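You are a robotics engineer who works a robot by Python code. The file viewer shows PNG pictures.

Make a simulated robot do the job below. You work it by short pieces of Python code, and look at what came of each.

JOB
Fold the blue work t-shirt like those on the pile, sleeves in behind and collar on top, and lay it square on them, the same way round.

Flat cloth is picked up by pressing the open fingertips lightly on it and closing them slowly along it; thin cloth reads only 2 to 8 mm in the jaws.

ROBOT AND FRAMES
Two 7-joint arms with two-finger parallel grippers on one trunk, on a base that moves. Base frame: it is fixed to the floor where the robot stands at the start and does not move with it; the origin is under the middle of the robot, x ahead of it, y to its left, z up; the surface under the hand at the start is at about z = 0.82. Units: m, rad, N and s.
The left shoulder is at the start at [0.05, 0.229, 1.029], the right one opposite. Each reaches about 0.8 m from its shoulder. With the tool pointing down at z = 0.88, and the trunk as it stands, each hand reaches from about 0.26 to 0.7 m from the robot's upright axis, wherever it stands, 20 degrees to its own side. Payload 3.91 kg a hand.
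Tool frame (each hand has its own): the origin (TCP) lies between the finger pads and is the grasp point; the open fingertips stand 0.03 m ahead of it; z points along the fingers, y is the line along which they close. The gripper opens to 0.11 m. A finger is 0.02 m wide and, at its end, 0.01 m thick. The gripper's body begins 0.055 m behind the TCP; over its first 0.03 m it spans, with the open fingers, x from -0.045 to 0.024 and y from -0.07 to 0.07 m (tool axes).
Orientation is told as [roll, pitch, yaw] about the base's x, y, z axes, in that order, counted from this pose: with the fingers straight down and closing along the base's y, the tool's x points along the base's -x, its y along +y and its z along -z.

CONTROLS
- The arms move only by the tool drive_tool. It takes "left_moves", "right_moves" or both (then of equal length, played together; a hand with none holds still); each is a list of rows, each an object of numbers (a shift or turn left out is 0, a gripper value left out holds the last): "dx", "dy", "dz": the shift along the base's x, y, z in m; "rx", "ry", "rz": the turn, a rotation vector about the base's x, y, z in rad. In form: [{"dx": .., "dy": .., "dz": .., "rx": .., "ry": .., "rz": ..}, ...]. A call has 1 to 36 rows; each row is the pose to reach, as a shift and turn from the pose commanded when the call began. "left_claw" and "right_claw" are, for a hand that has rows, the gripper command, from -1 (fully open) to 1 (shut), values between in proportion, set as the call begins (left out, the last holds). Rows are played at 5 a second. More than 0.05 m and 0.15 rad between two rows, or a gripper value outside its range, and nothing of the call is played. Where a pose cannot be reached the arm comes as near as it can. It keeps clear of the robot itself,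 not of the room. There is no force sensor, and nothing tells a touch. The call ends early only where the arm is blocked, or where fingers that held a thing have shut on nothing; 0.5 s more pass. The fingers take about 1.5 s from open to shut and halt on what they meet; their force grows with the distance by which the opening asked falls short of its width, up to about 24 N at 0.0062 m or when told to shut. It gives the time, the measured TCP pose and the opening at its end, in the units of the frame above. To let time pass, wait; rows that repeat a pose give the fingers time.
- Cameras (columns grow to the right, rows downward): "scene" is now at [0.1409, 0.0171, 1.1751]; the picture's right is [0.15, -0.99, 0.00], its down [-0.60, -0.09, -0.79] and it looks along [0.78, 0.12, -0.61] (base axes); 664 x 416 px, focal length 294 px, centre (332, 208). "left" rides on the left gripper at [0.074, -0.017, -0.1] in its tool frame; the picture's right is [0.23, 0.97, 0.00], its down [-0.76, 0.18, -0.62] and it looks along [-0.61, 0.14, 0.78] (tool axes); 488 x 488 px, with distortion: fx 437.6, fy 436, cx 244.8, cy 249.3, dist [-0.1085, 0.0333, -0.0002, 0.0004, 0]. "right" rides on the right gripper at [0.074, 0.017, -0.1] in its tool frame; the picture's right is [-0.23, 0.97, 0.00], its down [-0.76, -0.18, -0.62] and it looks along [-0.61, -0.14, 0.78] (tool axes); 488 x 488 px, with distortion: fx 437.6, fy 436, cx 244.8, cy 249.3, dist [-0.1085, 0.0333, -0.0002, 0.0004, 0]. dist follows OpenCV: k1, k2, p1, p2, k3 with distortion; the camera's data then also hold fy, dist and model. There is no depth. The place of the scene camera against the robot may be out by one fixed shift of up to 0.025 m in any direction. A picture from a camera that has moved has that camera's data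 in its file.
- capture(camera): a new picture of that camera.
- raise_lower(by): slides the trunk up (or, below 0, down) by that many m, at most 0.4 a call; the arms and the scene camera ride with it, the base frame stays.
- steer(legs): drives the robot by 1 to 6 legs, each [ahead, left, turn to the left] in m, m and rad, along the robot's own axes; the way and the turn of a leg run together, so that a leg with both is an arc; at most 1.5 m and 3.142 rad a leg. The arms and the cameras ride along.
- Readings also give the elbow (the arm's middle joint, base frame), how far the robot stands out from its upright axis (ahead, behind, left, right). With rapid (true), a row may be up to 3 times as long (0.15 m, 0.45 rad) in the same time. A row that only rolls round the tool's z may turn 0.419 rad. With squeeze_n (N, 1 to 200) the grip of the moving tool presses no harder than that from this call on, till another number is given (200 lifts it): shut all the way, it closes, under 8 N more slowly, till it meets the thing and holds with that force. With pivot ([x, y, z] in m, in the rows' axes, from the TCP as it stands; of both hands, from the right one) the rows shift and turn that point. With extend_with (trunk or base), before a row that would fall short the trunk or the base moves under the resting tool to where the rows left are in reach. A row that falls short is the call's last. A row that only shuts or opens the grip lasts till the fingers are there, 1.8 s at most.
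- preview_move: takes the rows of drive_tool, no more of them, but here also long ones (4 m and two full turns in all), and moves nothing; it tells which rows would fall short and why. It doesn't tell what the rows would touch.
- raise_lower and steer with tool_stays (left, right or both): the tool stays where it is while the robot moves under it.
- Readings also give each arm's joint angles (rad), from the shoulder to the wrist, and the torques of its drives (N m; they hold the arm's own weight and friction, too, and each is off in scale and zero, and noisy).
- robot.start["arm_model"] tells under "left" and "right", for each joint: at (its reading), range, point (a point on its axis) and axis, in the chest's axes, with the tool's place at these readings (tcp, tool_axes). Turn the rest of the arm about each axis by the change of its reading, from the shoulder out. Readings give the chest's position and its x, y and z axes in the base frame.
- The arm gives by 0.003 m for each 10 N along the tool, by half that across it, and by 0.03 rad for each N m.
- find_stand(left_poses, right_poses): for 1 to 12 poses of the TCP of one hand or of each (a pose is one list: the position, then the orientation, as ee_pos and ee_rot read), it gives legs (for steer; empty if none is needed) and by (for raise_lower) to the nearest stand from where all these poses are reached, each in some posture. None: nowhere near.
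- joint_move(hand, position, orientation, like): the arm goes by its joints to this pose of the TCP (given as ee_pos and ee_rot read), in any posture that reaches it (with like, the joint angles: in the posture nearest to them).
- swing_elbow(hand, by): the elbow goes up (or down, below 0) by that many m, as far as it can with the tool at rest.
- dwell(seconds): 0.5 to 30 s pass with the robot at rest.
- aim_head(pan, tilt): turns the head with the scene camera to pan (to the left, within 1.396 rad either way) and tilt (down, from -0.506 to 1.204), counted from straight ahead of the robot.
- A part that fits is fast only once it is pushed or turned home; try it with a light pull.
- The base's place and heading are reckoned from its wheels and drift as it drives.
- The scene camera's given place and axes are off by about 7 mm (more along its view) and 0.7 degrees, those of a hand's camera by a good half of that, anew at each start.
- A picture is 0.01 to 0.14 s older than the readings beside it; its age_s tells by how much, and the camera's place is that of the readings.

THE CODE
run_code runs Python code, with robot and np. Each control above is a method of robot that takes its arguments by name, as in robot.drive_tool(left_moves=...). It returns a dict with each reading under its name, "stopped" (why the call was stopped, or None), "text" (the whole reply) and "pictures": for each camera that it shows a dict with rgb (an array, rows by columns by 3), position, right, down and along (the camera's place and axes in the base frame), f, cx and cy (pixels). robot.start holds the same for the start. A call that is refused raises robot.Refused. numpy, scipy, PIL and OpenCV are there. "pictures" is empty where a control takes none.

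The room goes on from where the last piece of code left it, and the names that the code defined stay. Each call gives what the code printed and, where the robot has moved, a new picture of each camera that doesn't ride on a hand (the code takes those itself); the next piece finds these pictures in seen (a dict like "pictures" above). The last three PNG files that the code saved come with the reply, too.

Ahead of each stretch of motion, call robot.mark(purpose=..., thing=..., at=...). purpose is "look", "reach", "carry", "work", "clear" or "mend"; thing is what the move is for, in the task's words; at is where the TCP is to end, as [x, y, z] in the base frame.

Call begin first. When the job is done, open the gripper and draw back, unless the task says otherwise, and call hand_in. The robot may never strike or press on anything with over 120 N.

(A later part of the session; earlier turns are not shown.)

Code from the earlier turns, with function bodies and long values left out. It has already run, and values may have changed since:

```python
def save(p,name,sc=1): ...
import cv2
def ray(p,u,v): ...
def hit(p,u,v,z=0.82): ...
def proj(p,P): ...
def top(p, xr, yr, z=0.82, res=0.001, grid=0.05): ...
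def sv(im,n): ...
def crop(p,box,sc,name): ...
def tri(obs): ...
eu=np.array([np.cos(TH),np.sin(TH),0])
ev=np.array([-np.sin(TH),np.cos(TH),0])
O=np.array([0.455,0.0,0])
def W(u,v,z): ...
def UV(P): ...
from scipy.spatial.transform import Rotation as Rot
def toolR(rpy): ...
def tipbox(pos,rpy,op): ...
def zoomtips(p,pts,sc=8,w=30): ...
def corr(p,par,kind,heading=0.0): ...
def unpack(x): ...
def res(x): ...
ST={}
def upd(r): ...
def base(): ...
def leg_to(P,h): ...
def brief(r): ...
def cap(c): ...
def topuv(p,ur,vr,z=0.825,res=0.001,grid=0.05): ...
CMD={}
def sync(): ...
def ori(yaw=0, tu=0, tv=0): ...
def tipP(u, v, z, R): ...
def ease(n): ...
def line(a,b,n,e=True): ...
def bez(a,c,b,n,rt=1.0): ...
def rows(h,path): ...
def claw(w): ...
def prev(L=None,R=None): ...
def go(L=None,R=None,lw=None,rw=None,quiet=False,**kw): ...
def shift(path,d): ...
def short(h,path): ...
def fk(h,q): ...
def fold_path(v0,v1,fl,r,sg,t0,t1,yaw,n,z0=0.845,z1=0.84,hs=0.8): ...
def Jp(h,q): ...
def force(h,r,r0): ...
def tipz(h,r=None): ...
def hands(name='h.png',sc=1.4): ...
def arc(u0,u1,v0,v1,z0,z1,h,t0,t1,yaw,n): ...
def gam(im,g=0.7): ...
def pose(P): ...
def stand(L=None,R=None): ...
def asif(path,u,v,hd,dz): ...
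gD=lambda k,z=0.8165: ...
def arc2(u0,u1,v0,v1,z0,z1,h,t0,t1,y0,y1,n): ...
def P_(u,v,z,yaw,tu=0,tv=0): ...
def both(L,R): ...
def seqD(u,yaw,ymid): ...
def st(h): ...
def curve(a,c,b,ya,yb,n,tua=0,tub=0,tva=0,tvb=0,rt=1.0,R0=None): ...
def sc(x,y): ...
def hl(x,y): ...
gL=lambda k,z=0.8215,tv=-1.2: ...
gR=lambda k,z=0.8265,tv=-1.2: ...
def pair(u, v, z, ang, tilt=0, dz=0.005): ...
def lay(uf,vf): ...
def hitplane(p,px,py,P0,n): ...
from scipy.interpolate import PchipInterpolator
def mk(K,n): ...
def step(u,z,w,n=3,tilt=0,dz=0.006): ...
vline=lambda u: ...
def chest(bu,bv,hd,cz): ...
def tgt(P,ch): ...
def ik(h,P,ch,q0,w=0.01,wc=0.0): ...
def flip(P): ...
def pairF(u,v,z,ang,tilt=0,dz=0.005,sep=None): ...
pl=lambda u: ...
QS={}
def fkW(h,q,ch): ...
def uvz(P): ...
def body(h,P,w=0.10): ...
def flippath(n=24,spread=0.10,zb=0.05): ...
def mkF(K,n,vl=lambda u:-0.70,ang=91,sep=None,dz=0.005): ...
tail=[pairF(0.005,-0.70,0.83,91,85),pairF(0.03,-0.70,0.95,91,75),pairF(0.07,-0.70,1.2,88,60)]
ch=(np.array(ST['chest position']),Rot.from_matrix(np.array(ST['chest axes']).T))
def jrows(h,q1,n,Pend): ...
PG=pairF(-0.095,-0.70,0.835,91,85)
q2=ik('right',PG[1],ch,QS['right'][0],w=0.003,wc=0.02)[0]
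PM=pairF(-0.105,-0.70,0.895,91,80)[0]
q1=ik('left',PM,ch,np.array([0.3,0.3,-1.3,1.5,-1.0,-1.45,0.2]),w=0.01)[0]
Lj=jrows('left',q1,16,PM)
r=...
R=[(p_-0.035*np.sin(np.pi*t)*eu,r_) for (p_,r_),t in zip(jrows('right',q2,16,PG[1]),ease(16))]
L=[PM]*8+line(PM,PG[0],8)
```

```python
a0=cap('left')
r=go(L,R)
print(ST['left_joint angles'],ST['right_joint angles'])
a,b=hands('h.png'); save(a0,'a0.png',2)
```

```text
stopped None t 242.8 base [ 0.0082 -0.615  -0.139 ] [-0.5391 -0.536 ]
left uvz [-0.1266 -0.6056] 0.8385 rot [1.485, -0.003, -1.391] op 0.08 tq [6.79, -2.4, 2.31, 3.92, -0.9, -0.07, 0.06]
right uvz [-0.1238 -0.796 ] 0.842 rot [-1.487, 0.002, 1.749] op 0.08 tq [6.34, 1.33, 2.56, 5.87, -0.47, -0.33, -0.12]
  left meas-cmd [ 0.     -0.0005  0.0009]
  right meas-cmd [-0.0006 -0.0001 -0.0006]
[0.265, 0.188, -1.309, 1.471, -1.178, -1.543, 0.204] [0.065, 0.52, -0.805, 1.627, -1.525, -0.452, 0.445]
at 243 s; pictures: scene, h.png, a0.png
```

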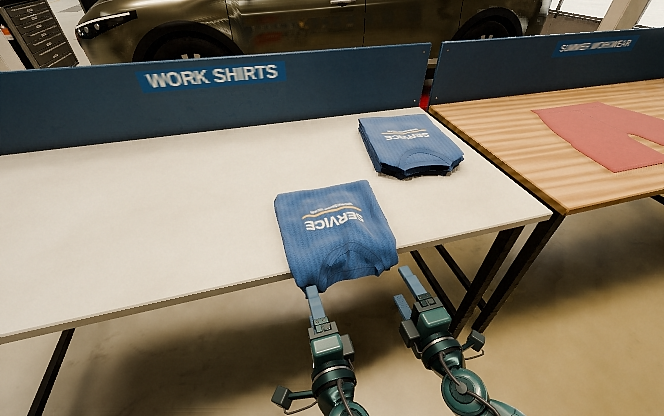

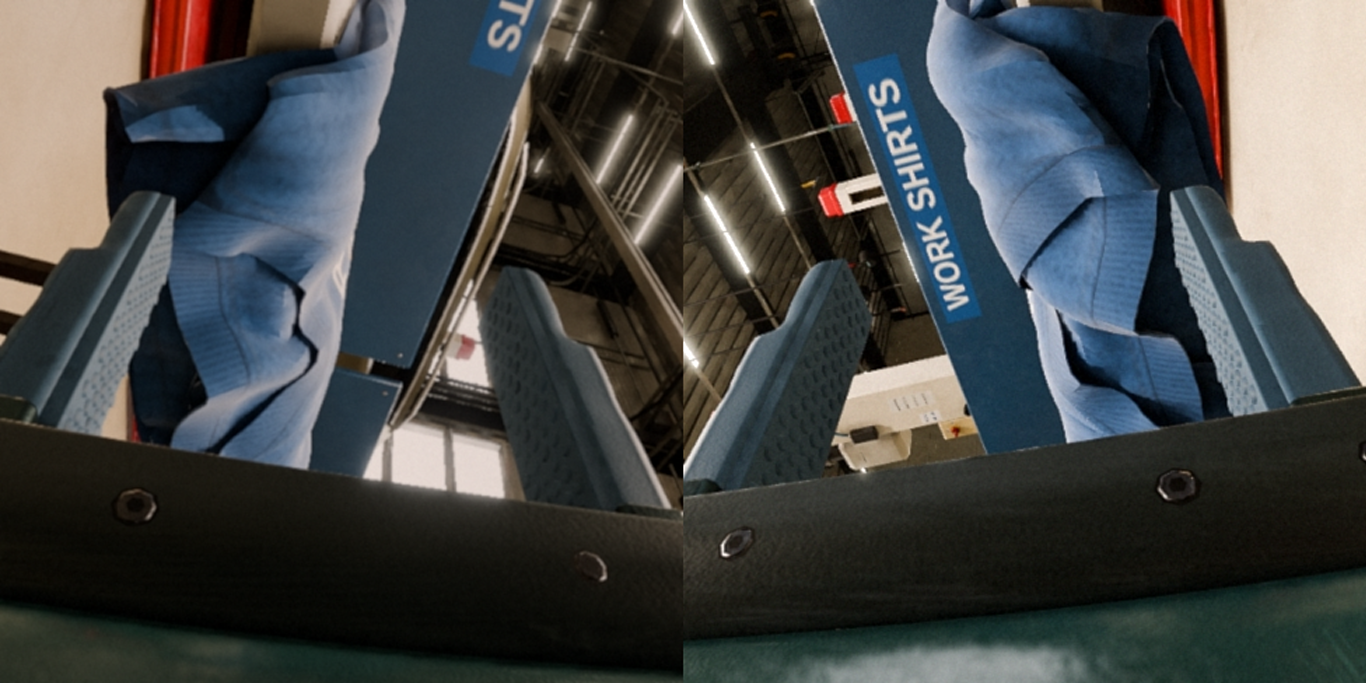

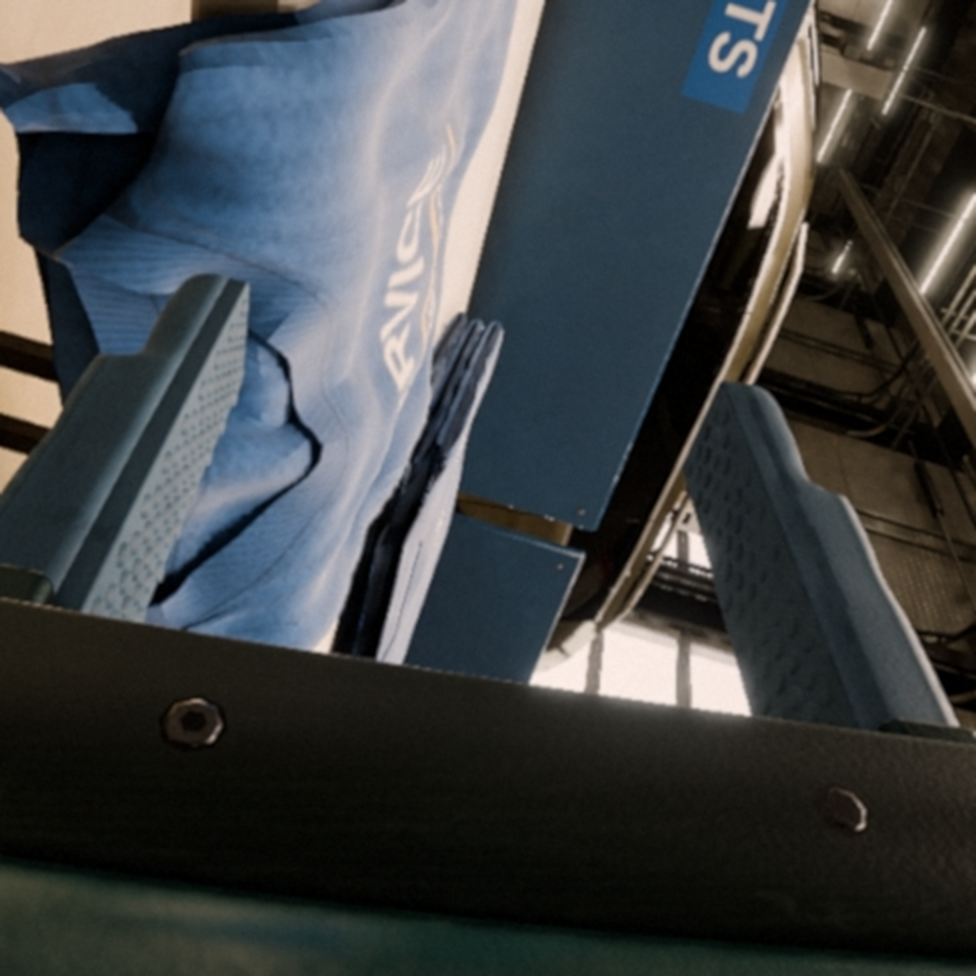

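```python
def front(p,u0,vr=(-0.88,-0.52),zr=(0.73,0.90),res=0.0003,g=1.6):
    zs=np.arange(zr[1],zr[0],-res); vs=np.arange(vr[1],vr[0],-res)
    Z,V=np.meshgrid(zs,vs,indexing='ij')
    P=O+u0*eu+V[...,None]*ev+Z[...,None]*np.array([0,0,1.])
    uv=proj(p,P).astype(np.float32)
    im=cv2.remap(np.asarray(p['rgb']).astype(np.uint8),uv[...,0],uv[...,1],cv2.INTER_CUBIC)
    im=np.ascontiguousarray((255*(im/255.)**(1/g)).astype(np.uint8)); ov=im.copy()
    for z in np.arange(0.70,1.0,0.02):
        r=int(round((zr[1]-z)/res)); cv2.line(ov,(0,r),(im.shape[1],r),(255,255,0),1); cv2.putText(im,'%.2f'%z,(2,r-2),0,0.45,(255,0,0),1)
    for v in np.arange(-1.3,-0.4,0.02):
        c=int(round((vr[1]-v)/res)); cv2.line(ov,(c,0),(c,im.shape[0]),(255,255,0),1); cv2.putText(im,'%.2f'%v,(c-20,14),0,0.4,(255,0,0),1)
    return cv2.addWeighted(ov,0.2,im,0.8,0)
sv(np.vstack([front(a,-0.025),front(b,-0.025)]),'f.png')
p=cap('scene')
sv(np.hstack([gam(np.rot90(np.asarray(a['rgb']),1),1.6) if False else cv2.resize((255*(np.rot90(np.asarray(a['rgb']),1)/255.)**(1/1.7)).astype(np.uint8),None,fx=1.6,fy=1.6,interpolation=cv2.INTER_CUBIC),cv2.resize((255*(np.rot90(np.asarray(b['rgb']),-1)/255.)**(1/1.7)).astype(np.uint8),None,fx=1.6,fy=1.6,interpolation=cv2.INTER_CUBIC)]),'h2.png')
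print(uvz(np.array(a['position'])),uvz(np.array(b['position'])))
```

```text
[-0.2288 -0.5333  0.8316] [-0.2243 -0.8732  0.8294]
at 243 s; pictures: f.png, h2.png
```

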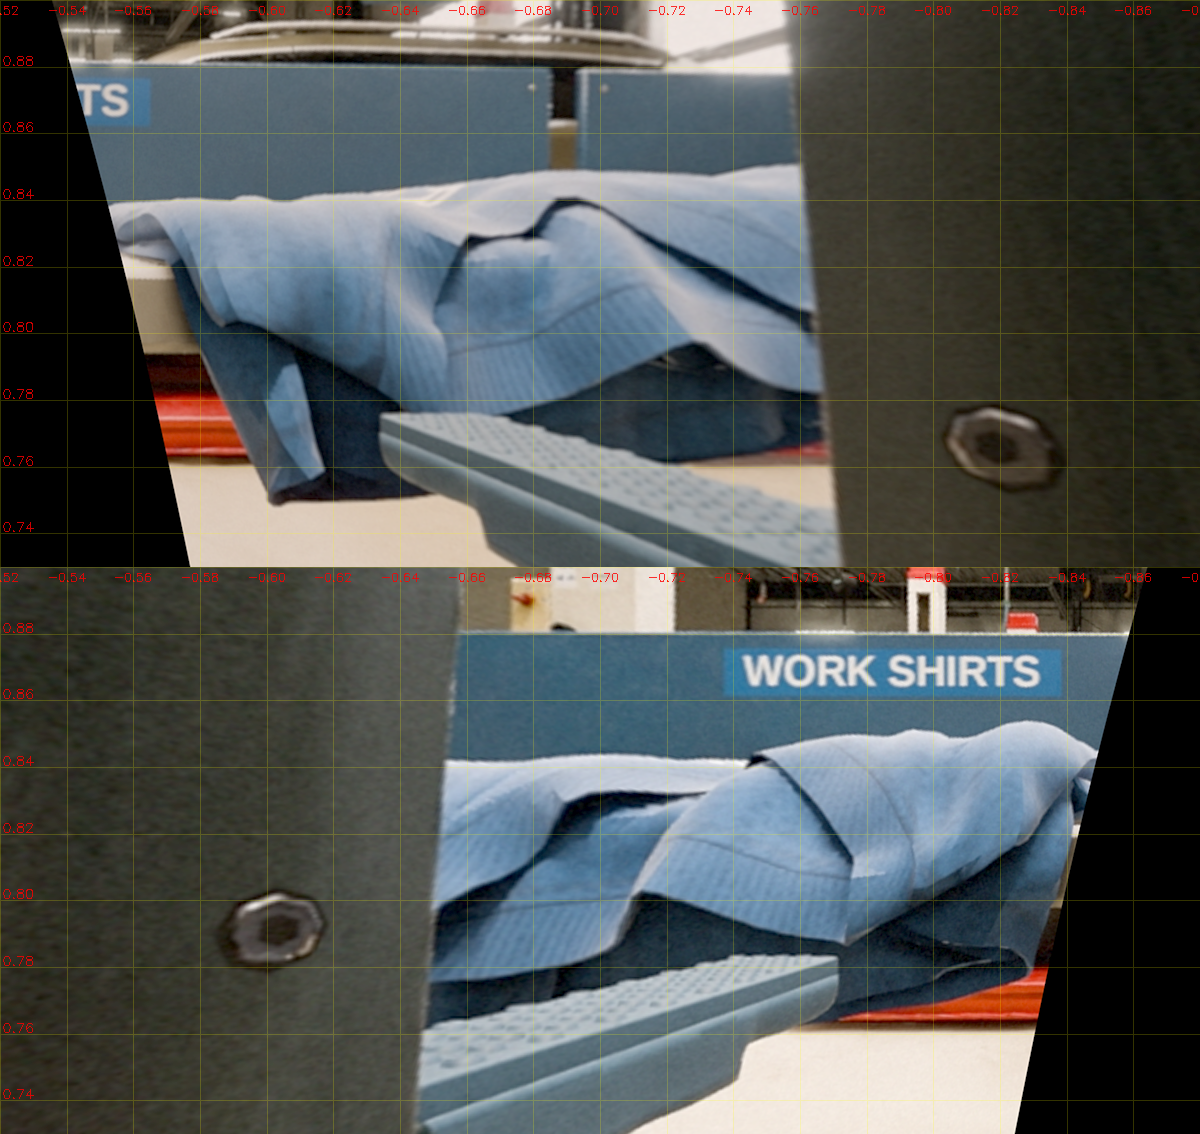

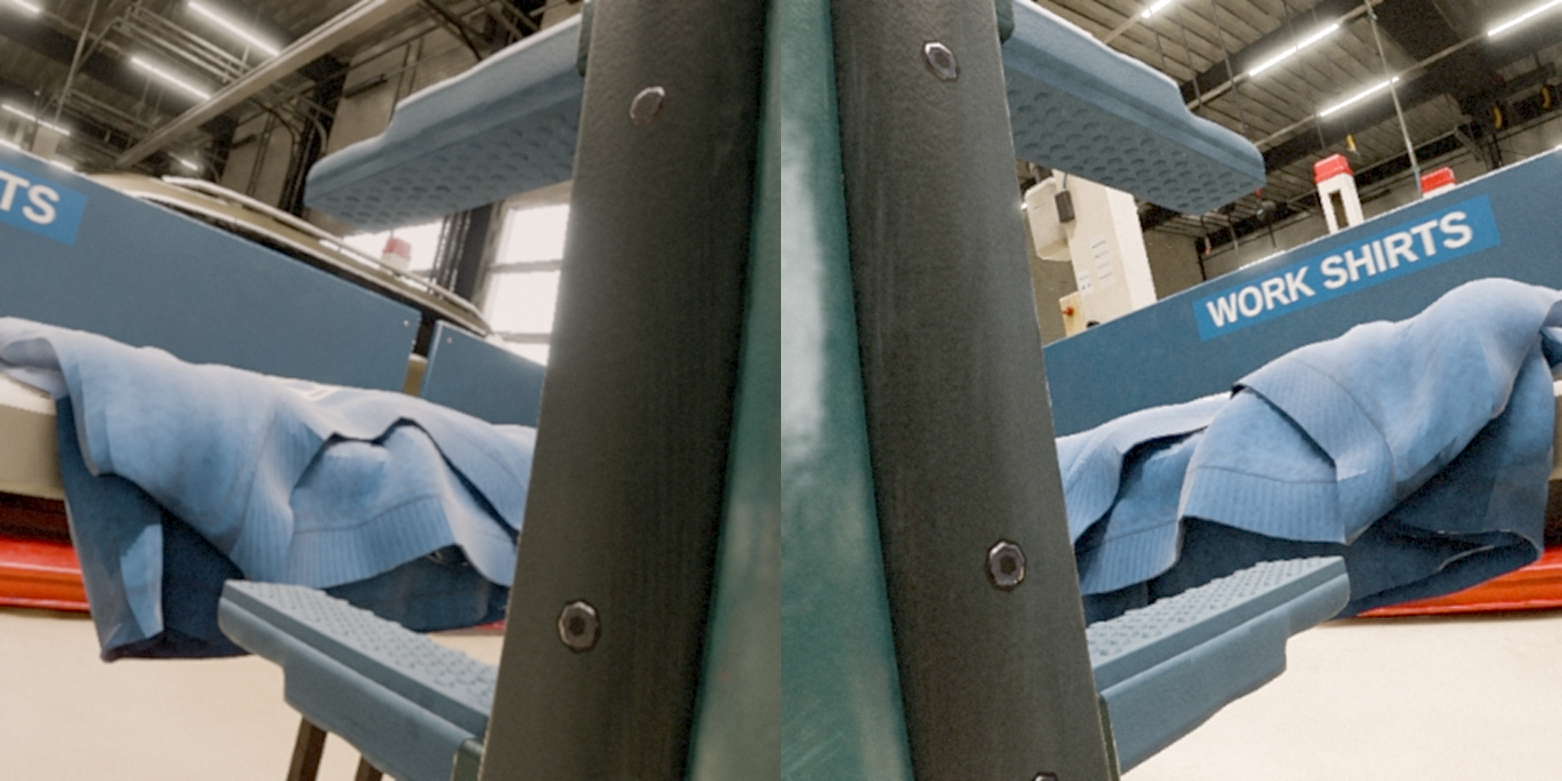

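```python
for nm,pa,pb in [('ear tip',(160,100),(70,66)),('ear low',(91.4,98.6),(9,65)),('L shoulder',(191.4,57),(91.5,27.5))]:
    X,e=tri([(a,*pa),(a0,*pb)]); print(nm,uvz(X).round(3),e)
def fpx(v,z,u0=-0.025): return O+u0*eu+v*ev+np.array([0,0,z])
def two(pl_,pr_):
    qa=proj(a,fpx(*pl_)); qb=proj(b,fpx(*pr_)); X,e=tri([(a,*qa),(b,*qb)]); return uvz(X).round(3),e
print('back collar peak',two((-0.727,0.797),(-0.713,0.802)))
print('front collar peak',two((-0.692,0.8405),(-0.748,0.844)))
print('R neck',two((-0.765,0.803),(-0.775,0.812)))
def lowP(u,z,T,w,vc=-0.705,ang=91,sep=0.185,dz=0.005):
    # pose of both hands from the inner-face tip of the lower finger
    n=np.array([np.cos(np.radians(T)),np.sin(np.radians(T))])
    return pairF(u+n[0]*w/2,vc,z+n[1]*w/2,ang,T,dz,sep)
x,y,t=base()
for dzT in (-0.15,-0.22,-0.28):
    chL=(np.array(ST['chest position'])+[0,0,dzT],ch[1])
    for i,h in enumerate(('left','right')):
        q=np.array(ST[h+'_joint angles'])
        for k in [(-0.06,0.72,130),(-0.01,0.73,140),(-0.004,0.785,140),(-0.01,0.81,110),(-0.01,0.82,80)]:
            q,e=ik(h,lowP(*k,0.07)[i],chL,q,w=0.01,wc=0.02); print(dzT,h,k,q.round(2),round(e,3),fk(h,q)[2][3].round(2))
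```

```text
ear tip [-0.024 -0.609  0.791] [array([ 0.1, -0.6]), array([-0.1,  0.6])]
ear low [-0.029 -0.615  0.759] [array([ 0. , -0.2]), array([0. , 0.1])]
L shoulder [-0.026 -0.586  0.803] [array([-0.3,  1.3]), array([ 0.2, -1.2])]
back collar peak (array([-0.033, -0.719,  0.801]), [array([3.8, 0.6]), array([ 4.2, -0.5])])
front collar peak (array([ 0.015, -0.723,  0.845]), [array([3.1, 1. ]), array([ 3.5, -0.9])])
R neck (array([-0.019, -0.772,  0.807]), [array([6.5, 1.1]), array([ 9. , -1.4])])
-0.15 left (-0.06, 0.72, 130) [ 0.34 -0.03 -1.21  0.79 -1.91 -1.76  0.63] 0.0 [ 0.16  0.2  -0.29]
-0.15 left (-0.01, 0.73, 140) [ 0.54 -0.26 -1.16  0.14 -1.92 -1.9   0.98] 0.074 [ 0.21  0.13 -0.25]
-0.15 left (-0.004, 0.785, 140) [ 0.45 -0.01 -1.09  0.77 -2.06 -1.71  0.66] 0.0 [ 0.19  0.21 -0.27]
-0.15 left (-0.01, 0.81, 110) [ 0.28  0.15 -1.    1.54 -1.61 -1.31  0.09] 0.0 [ 0.15  0.26 -0.29]
-0.15 left (-0.01, 0.82, 80) [ 0.31  0.09 -0.85  1.86 -0.96 -1.37 -0.47] 0.0 [ 0.16  0.24 -0.29]
-0.15 right (-0.06, 0.72, 130) [ 0.45  0.32 -1.27  0.92 -2.11 -1.44  1.24] 0.0 [ 0.19 -0.31 -0.27]
-0.15 right (-0.01, 0.73, 140) [ 0.64 -0.07 -1.34  0.14 -2.05 -1.71  1.57] 0.096 [ 0.24 -0.19 -0.24]
-0.15 right (-0.004, 0.785, 140) [ 0.65  0.19 -1.35  0.7  -2.04 -1.55  1.32] 0.0 [ 0.24 -0.27 -0.24]
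-0.15 right (-0.01, 0.81, 110) [ 0.66  0.61 -1.34  1.59 -1.49 -0.93  0.72] 0.0 [ 0.22 -0.39 -0.21]
-0.15 right (-0.01, 0.82, 80) [ 1.02  0.74 -1.51  1.89 -0.39 -0.84  0.06] 0.0 [ 0.26 -0.42 -0.12]
-0.22 left (-0.06, 0.72, 130) [ 0.32  0.12 -1.2   1.22 -1.92 -1.63  0.37] 0.0 [ 0.16  0.25 -0.29]
-0.22 left (-0.01, 0.73, 140) [ 0.43  0.03 -1.09  0.9  -2.06 -1.68  0.59] 0.0 [ 0.19  0.22 -0.28]
-0.22 left (-0.004, 0.785, 140) [ 0.43  0.12 -1.05  1.18 -2.06 -1.54  0.44] 0.0 [ 0.19  0.25 -0.28]
-0.22 left (-0.01, 0.81, 110) [ 0.31  0.16 -0.96  1.75 -1.52 -1.27 -0.14] 0.0 [ 0.16  0.26 -0.29]
-0.22 left (-0.01, 0.82, 80) [ 0.39  0.02 -0.79  1.98 -0.9  -1.46 -0.68] 0.0 [ 0.18  0.22 -0.28]
-0.22 right (-0.06, 0.72, 130) [ 0.43  0.48 -1.18  1.31 -2.08 -1.24  1.07] 0.0 [ 0.17 -0.36 -0.26]
-0.22 right (-0.01, 0.73, 140) [ 0.61  0.26 -1.28  0.86 -2.09 -1.48  1.26] 0.0 [ 0.23 -0.29 -0.25]
-0.22 right (-0.004, 0.785, 140) [ 0.66  0.37 -1.3   1.13 -2.01 -1.36  1.13] 0.0 [ 0.24 -0.32 -0.23]
-0.22 right (-0.01, 0.81, 110) [ 0.74  0.69 -1.31  1.8  -1.27 -0.89  0.52] 0.0 [ 0.22 -0.41 -0.18]
-0.22 right (-0.01, 0.82, 80) [ 1.15  0.78 -1.45  2.   -0.15 -0.9  -0.09] 0.0 [ 0.27 -0.43 -0.09]
-0.28 left (-0.06, 0.72, 130) [ 0.35  0.19 -1.19  1.48 -1.89 -1.55  0.19] 0.0 [ 0.16  0.27 -0.29]
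-0.28 left (-0.01, 0.73, 140) [ 0.44  0.14 -1.1   1.22 -2.02 -1.56  0.4 ] 0.0 [ 0.19  0.26 -0.28]
-0.28 left (-0.004, 0.785, 140) [ 0.45  0.19 -1.05  1.41 -1.99 -1.44  0.27] 0.0 [ 0.19  0.27 -0.27]
-0.28 left (-0.01, 0.81, 110) [ 0.38  0.15 -0.94  1.89 -1.4  -1.27 -0.33] 0.0 [ 0.18  0.26 -0.28]
-0.28 left (-0.01, 0.82, 80) [ 0.51 -0.04 -0.76  2.04 -0.84 -1.57 -0.84] 0.0 [ 0.21  0.2  -0.26]
-0.28 right (-0.06, 0.72, 130) [ 0.41  0.56 -1.08  1.56 -2.03 -1.09  0.96] 0.0 [ 0.17 -0.38 -0.25]
-0.28 right (-0.01, 0.73, 140) [ 0.62  0.39 -1.22  1.18 -2.06 -1.32  1.12] 0.0 [ 0.23 -0.33 -0.24]
-0.28 right (-0.004, 0.785, 140) [ 0.69  0.47 -1.23  1.37 -1.95 -1.22  1.01] 0.0 [ 0.24 -0.35 -0.22]
-0.28 right (-0.01, 0.81, 110) [ 0.85  0.74 -1.3   1.93 -1.06 -0.88  0.36] 0.0 [ 0.24 -0.42 -0.15]
-0.28 right (-0.01, 0.82, 80) [ 1.27  0.79 -1.4   2.06  0.05 -0.95 -0.2 ] 0.0 [ 0.27 -0.44 -0.07]
at 243 s; pictures: none, as the robot has not moved
```

```python
robot.mark(purpose='reach',thing='overhanging collar end of the blue work t-shirt',at=[float(x) for x in lowP(-0.005,0.77,140,0.07)[0][0]])
r=robot.raise_lower(by=-0.23); upd(r); sync(); brief(r)
def lowpath(K,n,w=0.07,**kw):
    K=np.array(K,float); d=np.hypot(*np.diff(K[:,:2],axis=0).T)+0.0012*np.abs(np.diff(K[:,2])); s=np.r_[0,np.cumsum(d)]
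    f=PchipInterpolator(s/s[-1],K); S=[lowP(*k[:3],(k[3] if len(k)>3 else w),**kw) for k in f(ease(n))]
    return [x[0] for x in S],[x[1] for x in S]
s0=st('left'); print(s0,st('right'))
L,R=lowpath([[s0[0]-0.003,s0[2]-0.035,85],[-0.075,0.665,118],[-0.035,0.712,138],[-0.010,0.735,140],[-0.005,0.768,140]],14)
L2,R2=lowpath([[-0.005,0.768,140],[-0.014,0.797,125],[-0.017,0.813,102],[-0.013,0.822,82]],12)
print(both(L+L2,R+R2))
for k in range(0,14,2): print(body('left',L[k],0.07)[:2].round(3).tolist())
```

```text
stopped None t 245.3 base [ 0.0082 -0.615  -0.139 ] [-0.5391 -0.536 ]
left uvz [-0.1265 -0.6047] 0.6742 rot [1.485, -0.002, -1.391] op 0.08 tq [5.91, -2.79, 2.05, 2.9, -1.02, -0.02, 0.15]
right uvz [-0.1235 -0.7961] 0.6783 rot [-1.487, 0.005, 1.749] op 0.08 tq [6.87, 1.0, 2.42, 5.78, -0.53, -0.44, -0.04]
[-0.0966 -0.6041  0.6716] [-0.0936 -0.7956  0.6758]
every row is in reach
[[-0.099, -0.613, 0.72], [-0.099, -0.613, 0.63]]
[[-0.109, -0.613, 0.727], [-0.088, -0.612, 0.64]]
[[-0.114, -0.613, 0.735], [-0.073, -0.612, 0.655]]
[[-0.111, -0.613, 0.747], [-0.054, -0.612, 0.677]]
[[-0.099, -0.613, 0.763], [-0.032, -0.612, 0.702]]
[[-0.075, -0.613, 0.783], [-0.006, -0.612, 0.725]]
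[[-0.068, -0.613, 0.808], [0.0, -0.612, 0.75]]
at 245 s; pictures: scene
```

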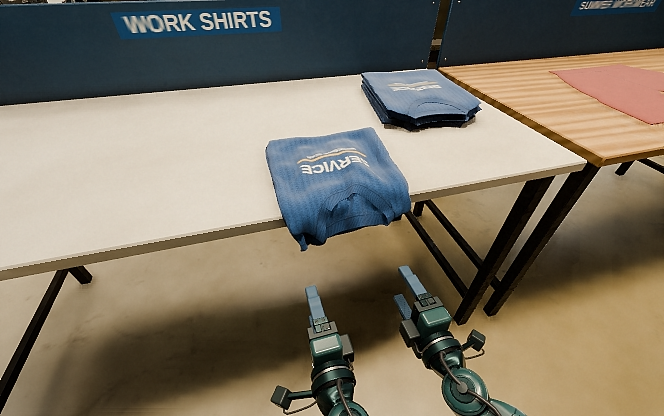

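```python
print(r['text'][:700]); print(ST['chest position'],ST['trunk travel left (down, up)'])
```

```text
clock: 245.3
left_ee_pos: [0.4265, -0.6171, 0.6742]
left_ee_rot: [1.485, -0.002, -1.391]
left_opening: 0.08
left_joint angles: [0.271, 0.194, -1.314, 1.477, -1.171, -1.55, 0.202]
left_joint torques: [5.91, -2.79, 2.05, 2.9, -1.02, -0.02, 0.15]
left_elbow: [0.1812, -0.367, 0.7691]
left hand out of reach, approached as far as the arm can: row 1 (row 1: the arm would meet the robot's body; short by 0.066 m and 0.0 rad)
right_ee_pos: [0.4599, -0.8056, 0.6783]
right_ee_rot: [-1.487, 0.005, 1.749]
right_opening: 0.08
right_joint angles: [0.066, 0.522, -0.805, 1.63, -1.518, -0.45, 0.435]
right_joint torques: [6.87, 1.0, 2.42, 5.78, -0.53, -0.44, -0.04]
right_elbow: [0.0339, -0.9929, 0.79]
trunk tra
[0.0059, -0.6139, 1.0646] [-0.284, 0.219]
at 245 s; pictures: none, as the robot has not moved
```

```python
r=go(L,R,lw=0.07,rw=0.07)
print(ST['left_joint angles'],ST['right_joint angles'])
def up2(name='h2.png',g=1.6,sc=1.6):
    a=cap('left');b=cap('right')
    F=lambda p,k: cv2.resize((255*(np.rot90(np.asarray(p['rgb']),k)/255.)**(1/g)).astype(np.uint8),None,fx=sc,fy=sc,interpolation=cv2.INTER_CUBIC)
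    sv(np.hstack([F(a,1),F(b,-1)]),name); return a,b
a,b=up2()
p=cap('scene'); crop(p,(230,110,470,330),4,'c.png')
```

```text
stopped None t 248.6 base [ 0.0082 -0.615  -0.139 ] [-0.5391 -0.536 ]
left uvz [-0.0525 -0.6129] 0.7672 rot [2.436, 0.005, -1.392] op 0.0699 tq [10.23, -2.52, 2.18, 1.14, -0.56, -0.34, 0.21]
right uvz [-0.0493 -0.7981] 0.7722 rot [-2.436, -0.007, 1.747] op 0.0699 tq [11.94, -1.87, 2.05, 3.79, -0.26, -0.64, -0.03]
  left meas-cmd [ 0.0002  0.     -0.0003]
  right meas-cmd [ 0.0002 -0.0003 -0.0003]
[0.583, 0.03, -1.447, 0.763, -1.71, -1.85, 0.614] [0.555, 0.157, -1.082, 0.703, -2.292, -1.473, 1.372]
at 249 s; pictures: scene, h2.png, c.png
```

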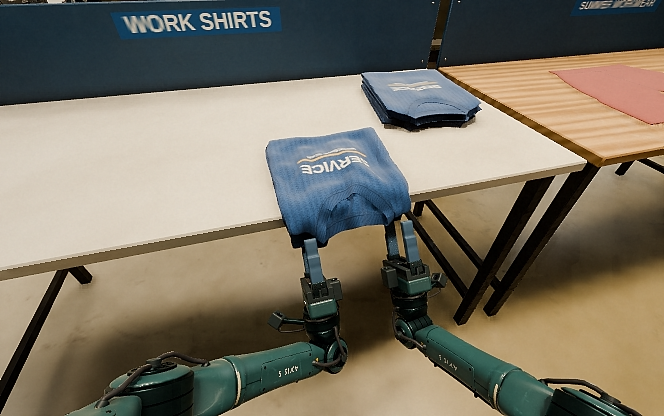

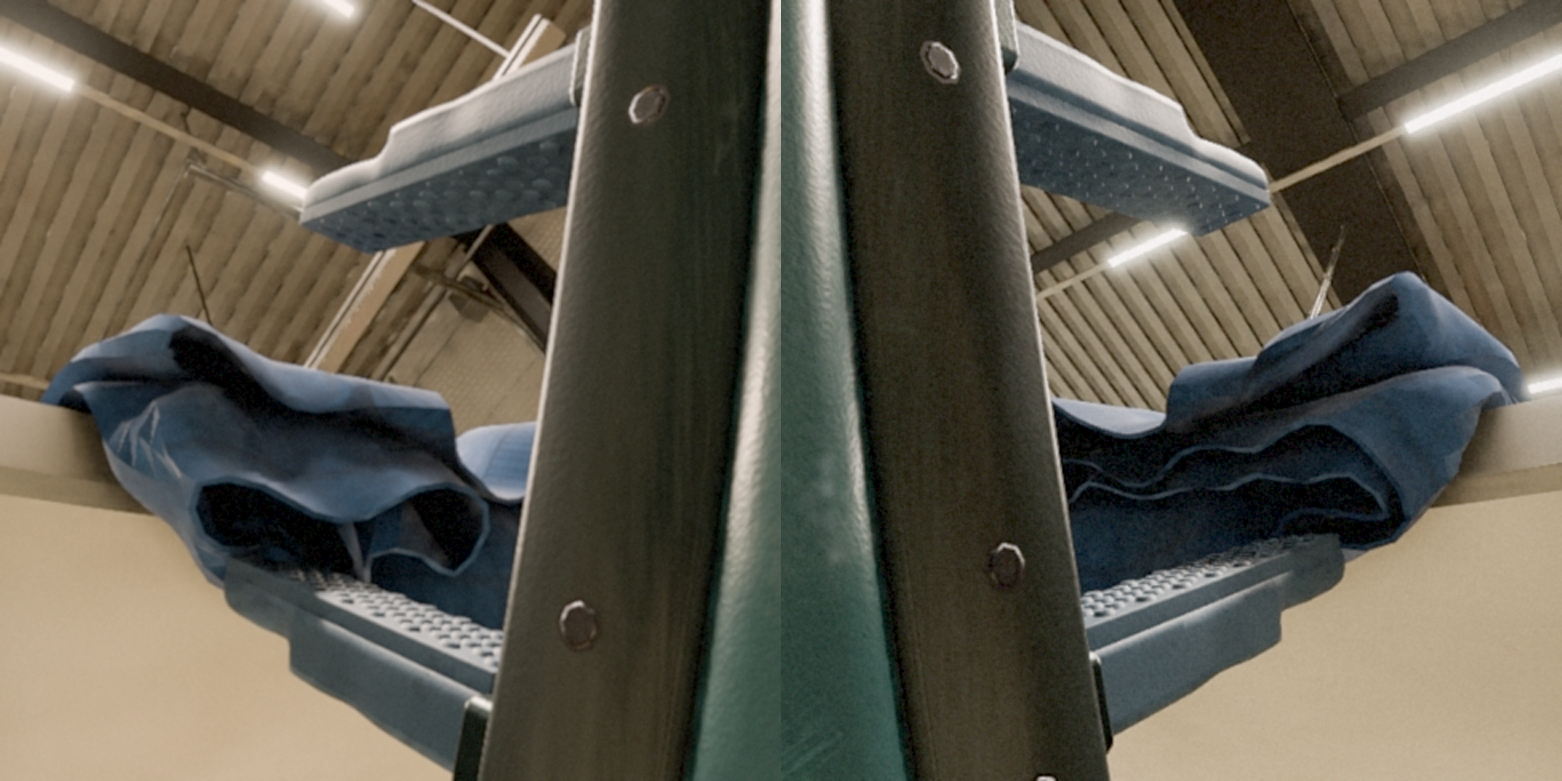

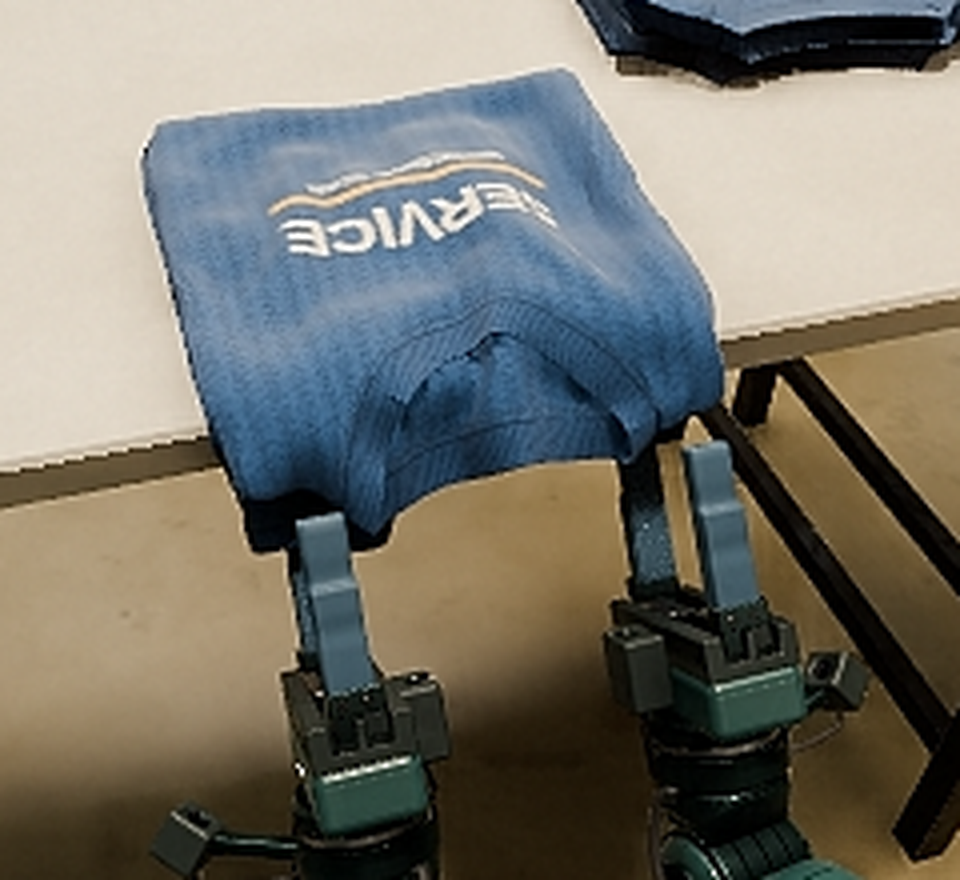

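```python
def rot(p,h): return np.rot90(np.asarray(p['rgb']),1 if h=='left' else -1)
def zr(p,h,box,sc=4,g=2.2):
    im=rot(p,h)[box[1]:box[3],box[0]:box[2]].astype(np.float32)
    im=cv2.GaussianBlur(im,(0,0),0.6)
    return cv2.resize((255*(im/255.)**(1/g)).clip(0,255).astype(np.uint8),None,fx=sc,fy=sc,interpolation=cv2.INTER_CUBIC)
def avg(c,n=4):
    ps=[cap(c) for _ in range(n)]; q=dict(ps[0]); q['rgb']=np.mean([np.asarray(x['rgb'],float) for x in ps],0); return q
a=avg('left'); b=avg('right')
sv(zr(a,'left',(0,180,340,450)),'l.png'); sv(zr(b,'right',(148,160,488,430)),'r.png')
```

```text
at 249 s; pictures: l.png, r.png
```

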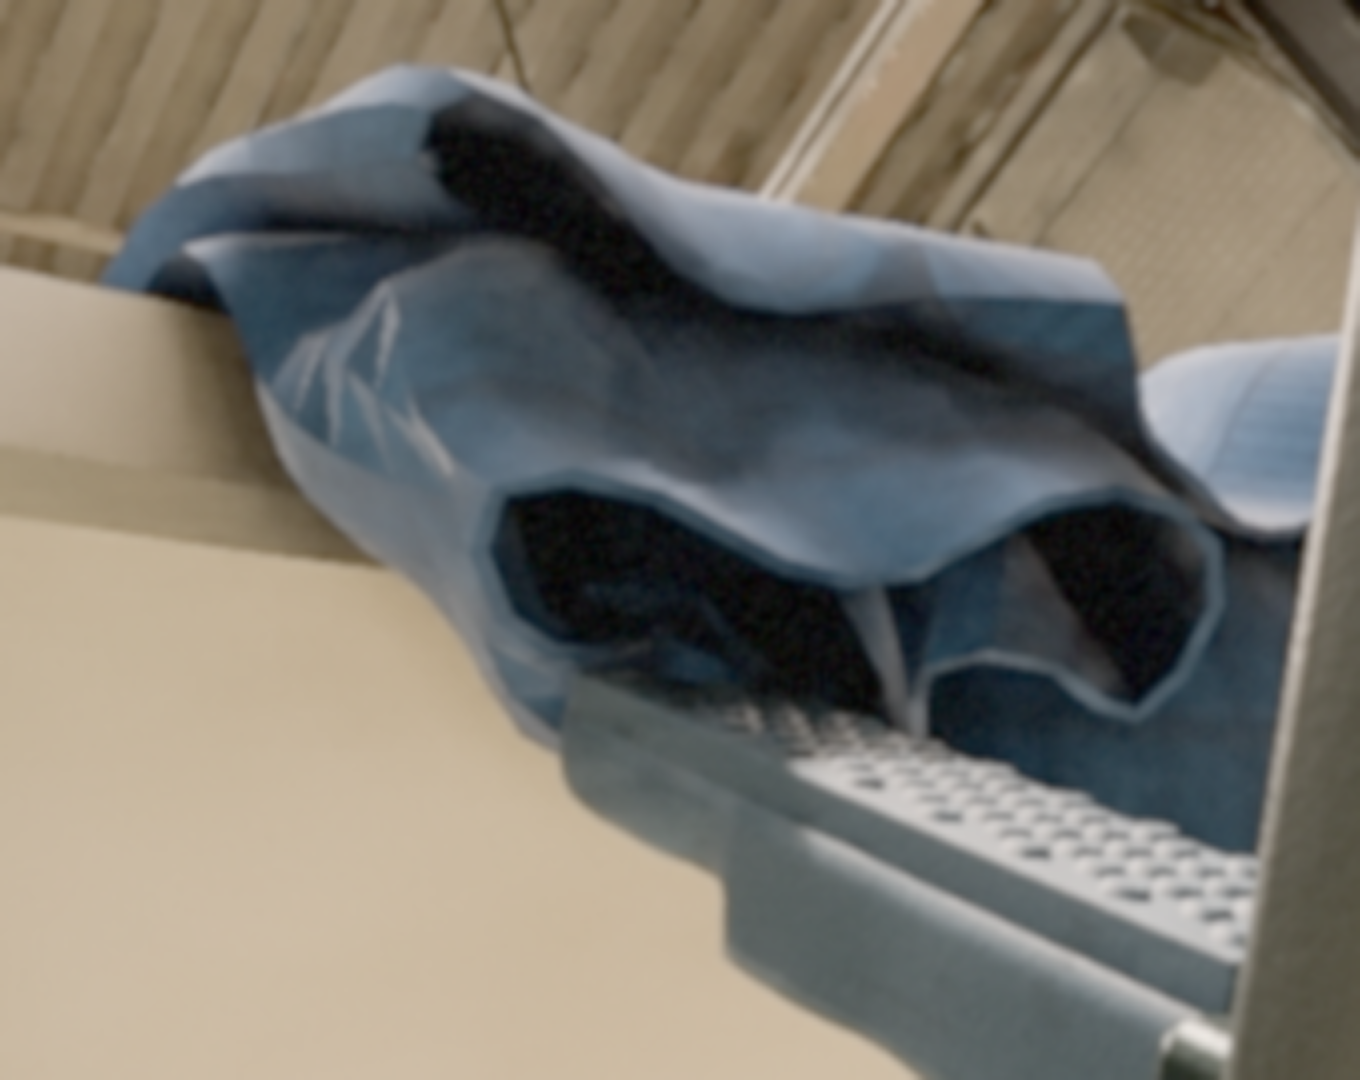

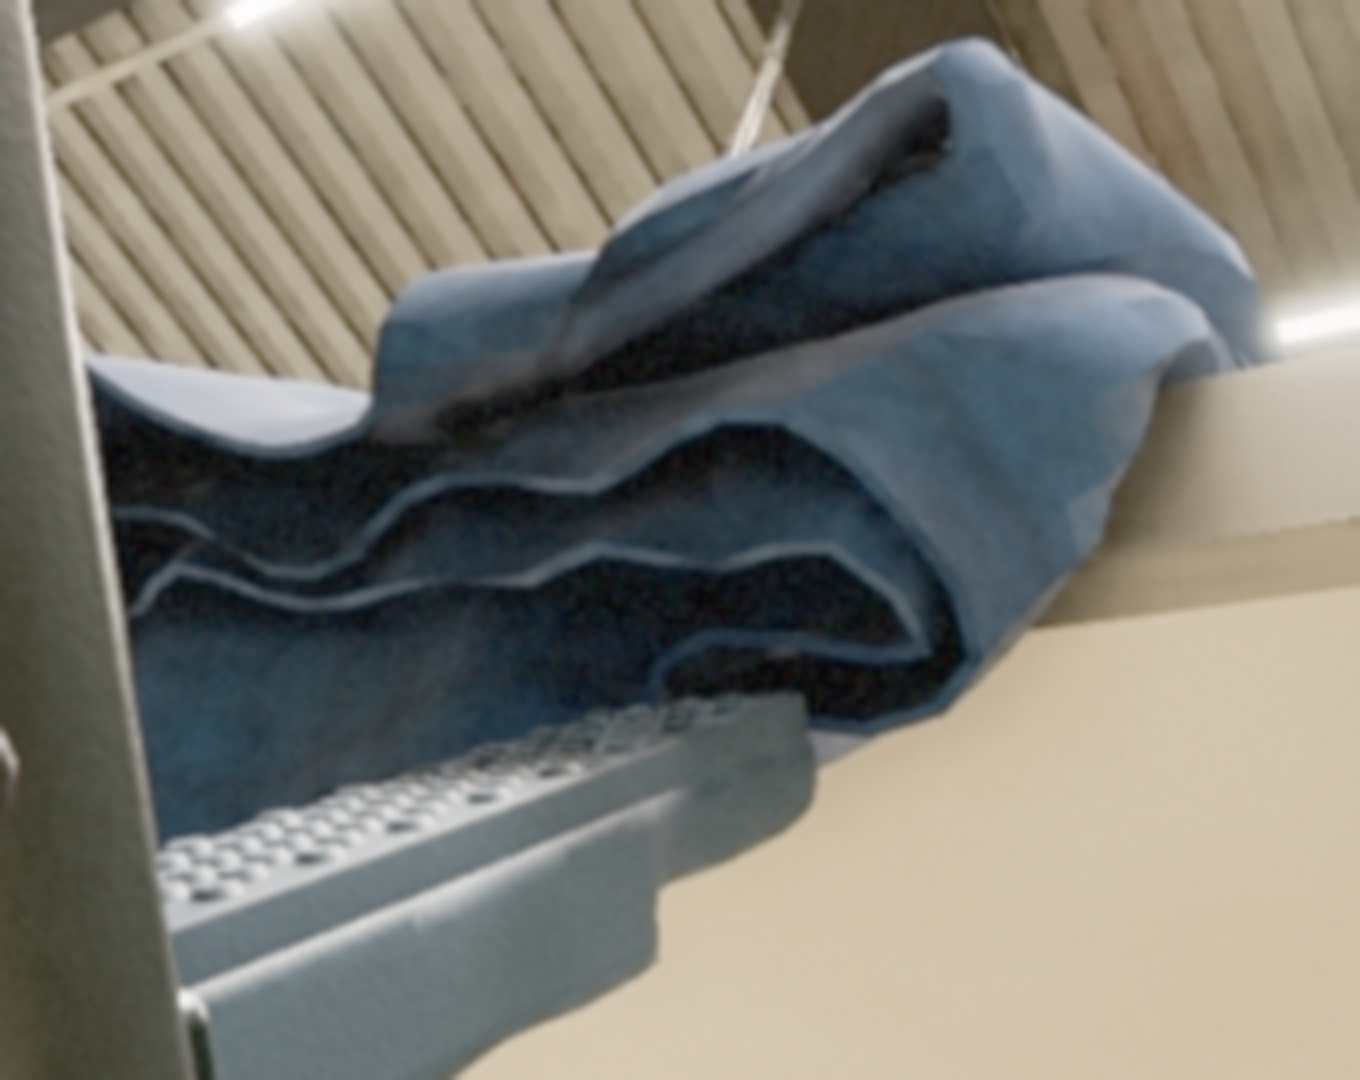

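```python
K1=[[-0.005,0.768,140,0.07],[-0.012,0.735,132,0.09],[0.0,0.722,130,0.105],[0.022,0.735,132,0.108],[0.040,0.758,135,0.108],[0.036,0.774,138,0.108]]
L,R=lowpath(K1,12)
K2=[[0.036,0.774,138,0.108],[0.008,0.775,138,0.108],[-0.006,0.787,134,0.108]]
L2,R2=lowpath(K2,7)
print(both(L+L2,R+R2))
for k in range(12): print(body('left',L[k],0.108)[:2].round(3).tolist())
```

```text
every row is in reach
[[-0.084, -0.613, 0.829], [0.011, -0.612, 0.743]]
[[-0.086, -0.613, 0.825], [0.007, -0.612, 0.736]]
[[-0.086, -0.613, 0.821], [0.003, -0.612, 0.729]]
[[-0.087, -0.613, 0.816], [-0.001, -0.612, 0.721]]
[[-0.081, -0.613, 0.812], [0.002, -0.612, 0.714]]
[[-0.071, -0.613, 0.813], [0.012, -0.612, 0.716]]
[[-0.061, -0.613, 0.821], [0.024, -0.612, 0.725]]
[[-0.053, -0.613, 0.828], [0.034, -0.612, 0.734]]
[[-0.046, -0.613, 0.836], [0.043, -0.612, 0.744]]
[[-0.046, -0.613, 0.843], [0.045, -0.612, 0.753]]
[[-0.049, -0.613, 0.849], [0.044, -0.612, 0.761]]
[[-0.053, -0.613, 0.853], [0.042, -0.612, 0.767]]
at 249 s; pictures: scene
```

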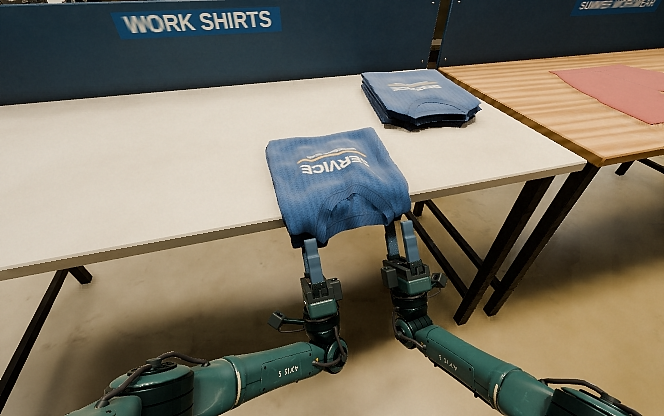

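```python
L,R=lowpath([[-0.005,0.768,140,0.09],[-0.012,0.735,132,0.10],[0.0,0.720,130,0.108],[0.022,0.733,132,0.108]],8)
r=go(L,R,lw=0.108,rw=0.108,quiet=True)
a,b=up2(g=1.9)
```

```text
at 251 s; pictures: scene, h2.png
```

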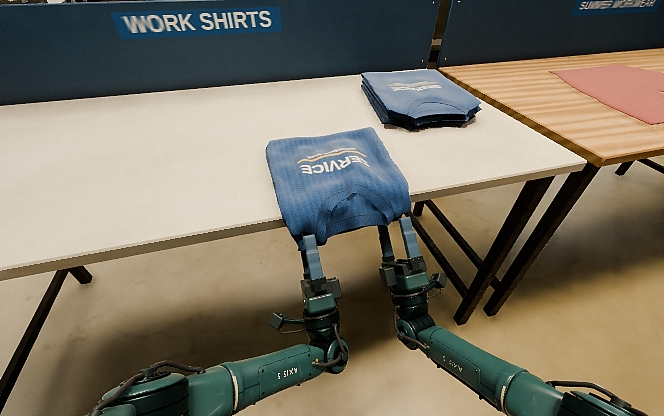

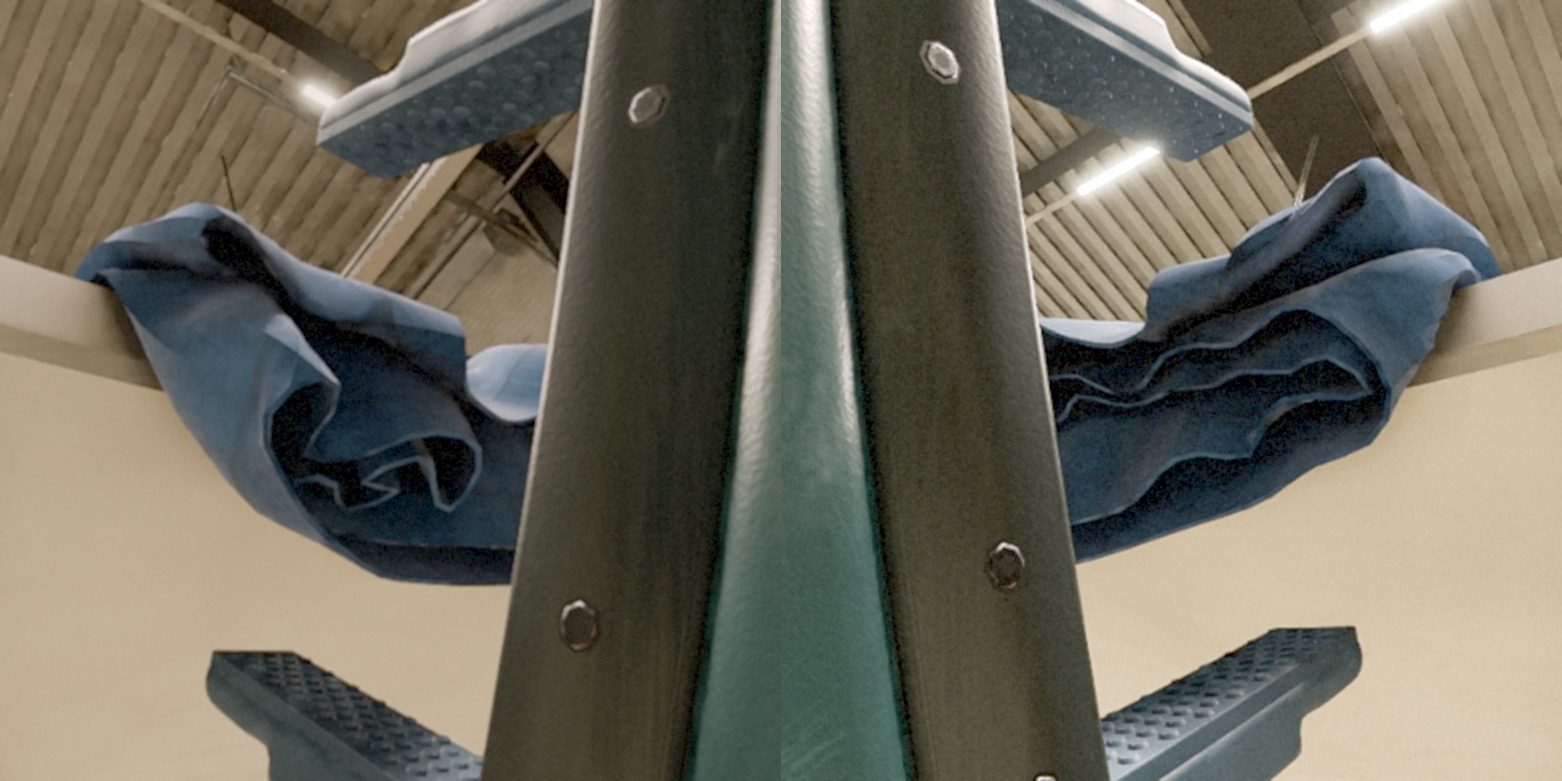

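```python
a=avg('left'); b=avg('right')
def g2(im,g=2.0): return (255*(im/255.)**(1/g)).astype(np.uint8)
A=g2(topuv(a,(-0.07,0.06),(-0.72,-0.56),z=0.748,res=0.0002,grid=0.01)); B=g2(topuv(b,(-0.07,0.06),(-0.86,-0.70),z=0.765,res=0.0002,grid=0.01))
sv(np.hstack([A,B]),'t.png'); print(uvz(np.array(a['position'])),uvz(np.array(b['position'])))
```

```text
[-0.1039 -0.5397  0.6758] [-0.0932 -0.8748  0.674 ]
at 251 s; pictures: t.png
```

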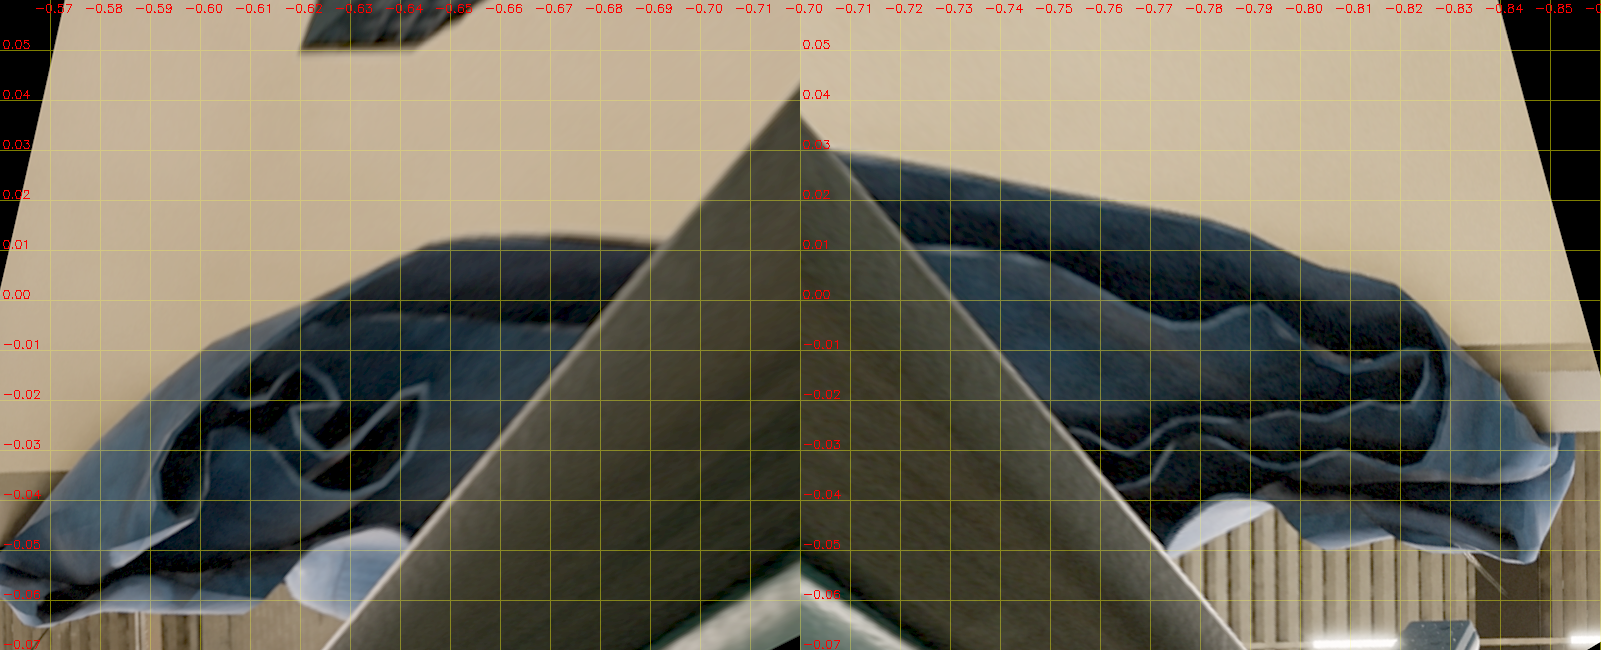

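```python
LK=dict(vc=-0.707,sep=0.181)
L,R=lowpath([[0.022,0.733,132,0.108],[0.034,0.752,136,0.108],[0.030,0.770,139,0.108],[0.008,0.776,139,0.108],[-0.008,0.791,134,0.108]],11,**LK)
print(both(L,R))
r=go(L,R,quiet=True)
a,b=up2(g=1.9)
```

```text
every row is in reach
at 253 s; pictures: scene, h2.png
```

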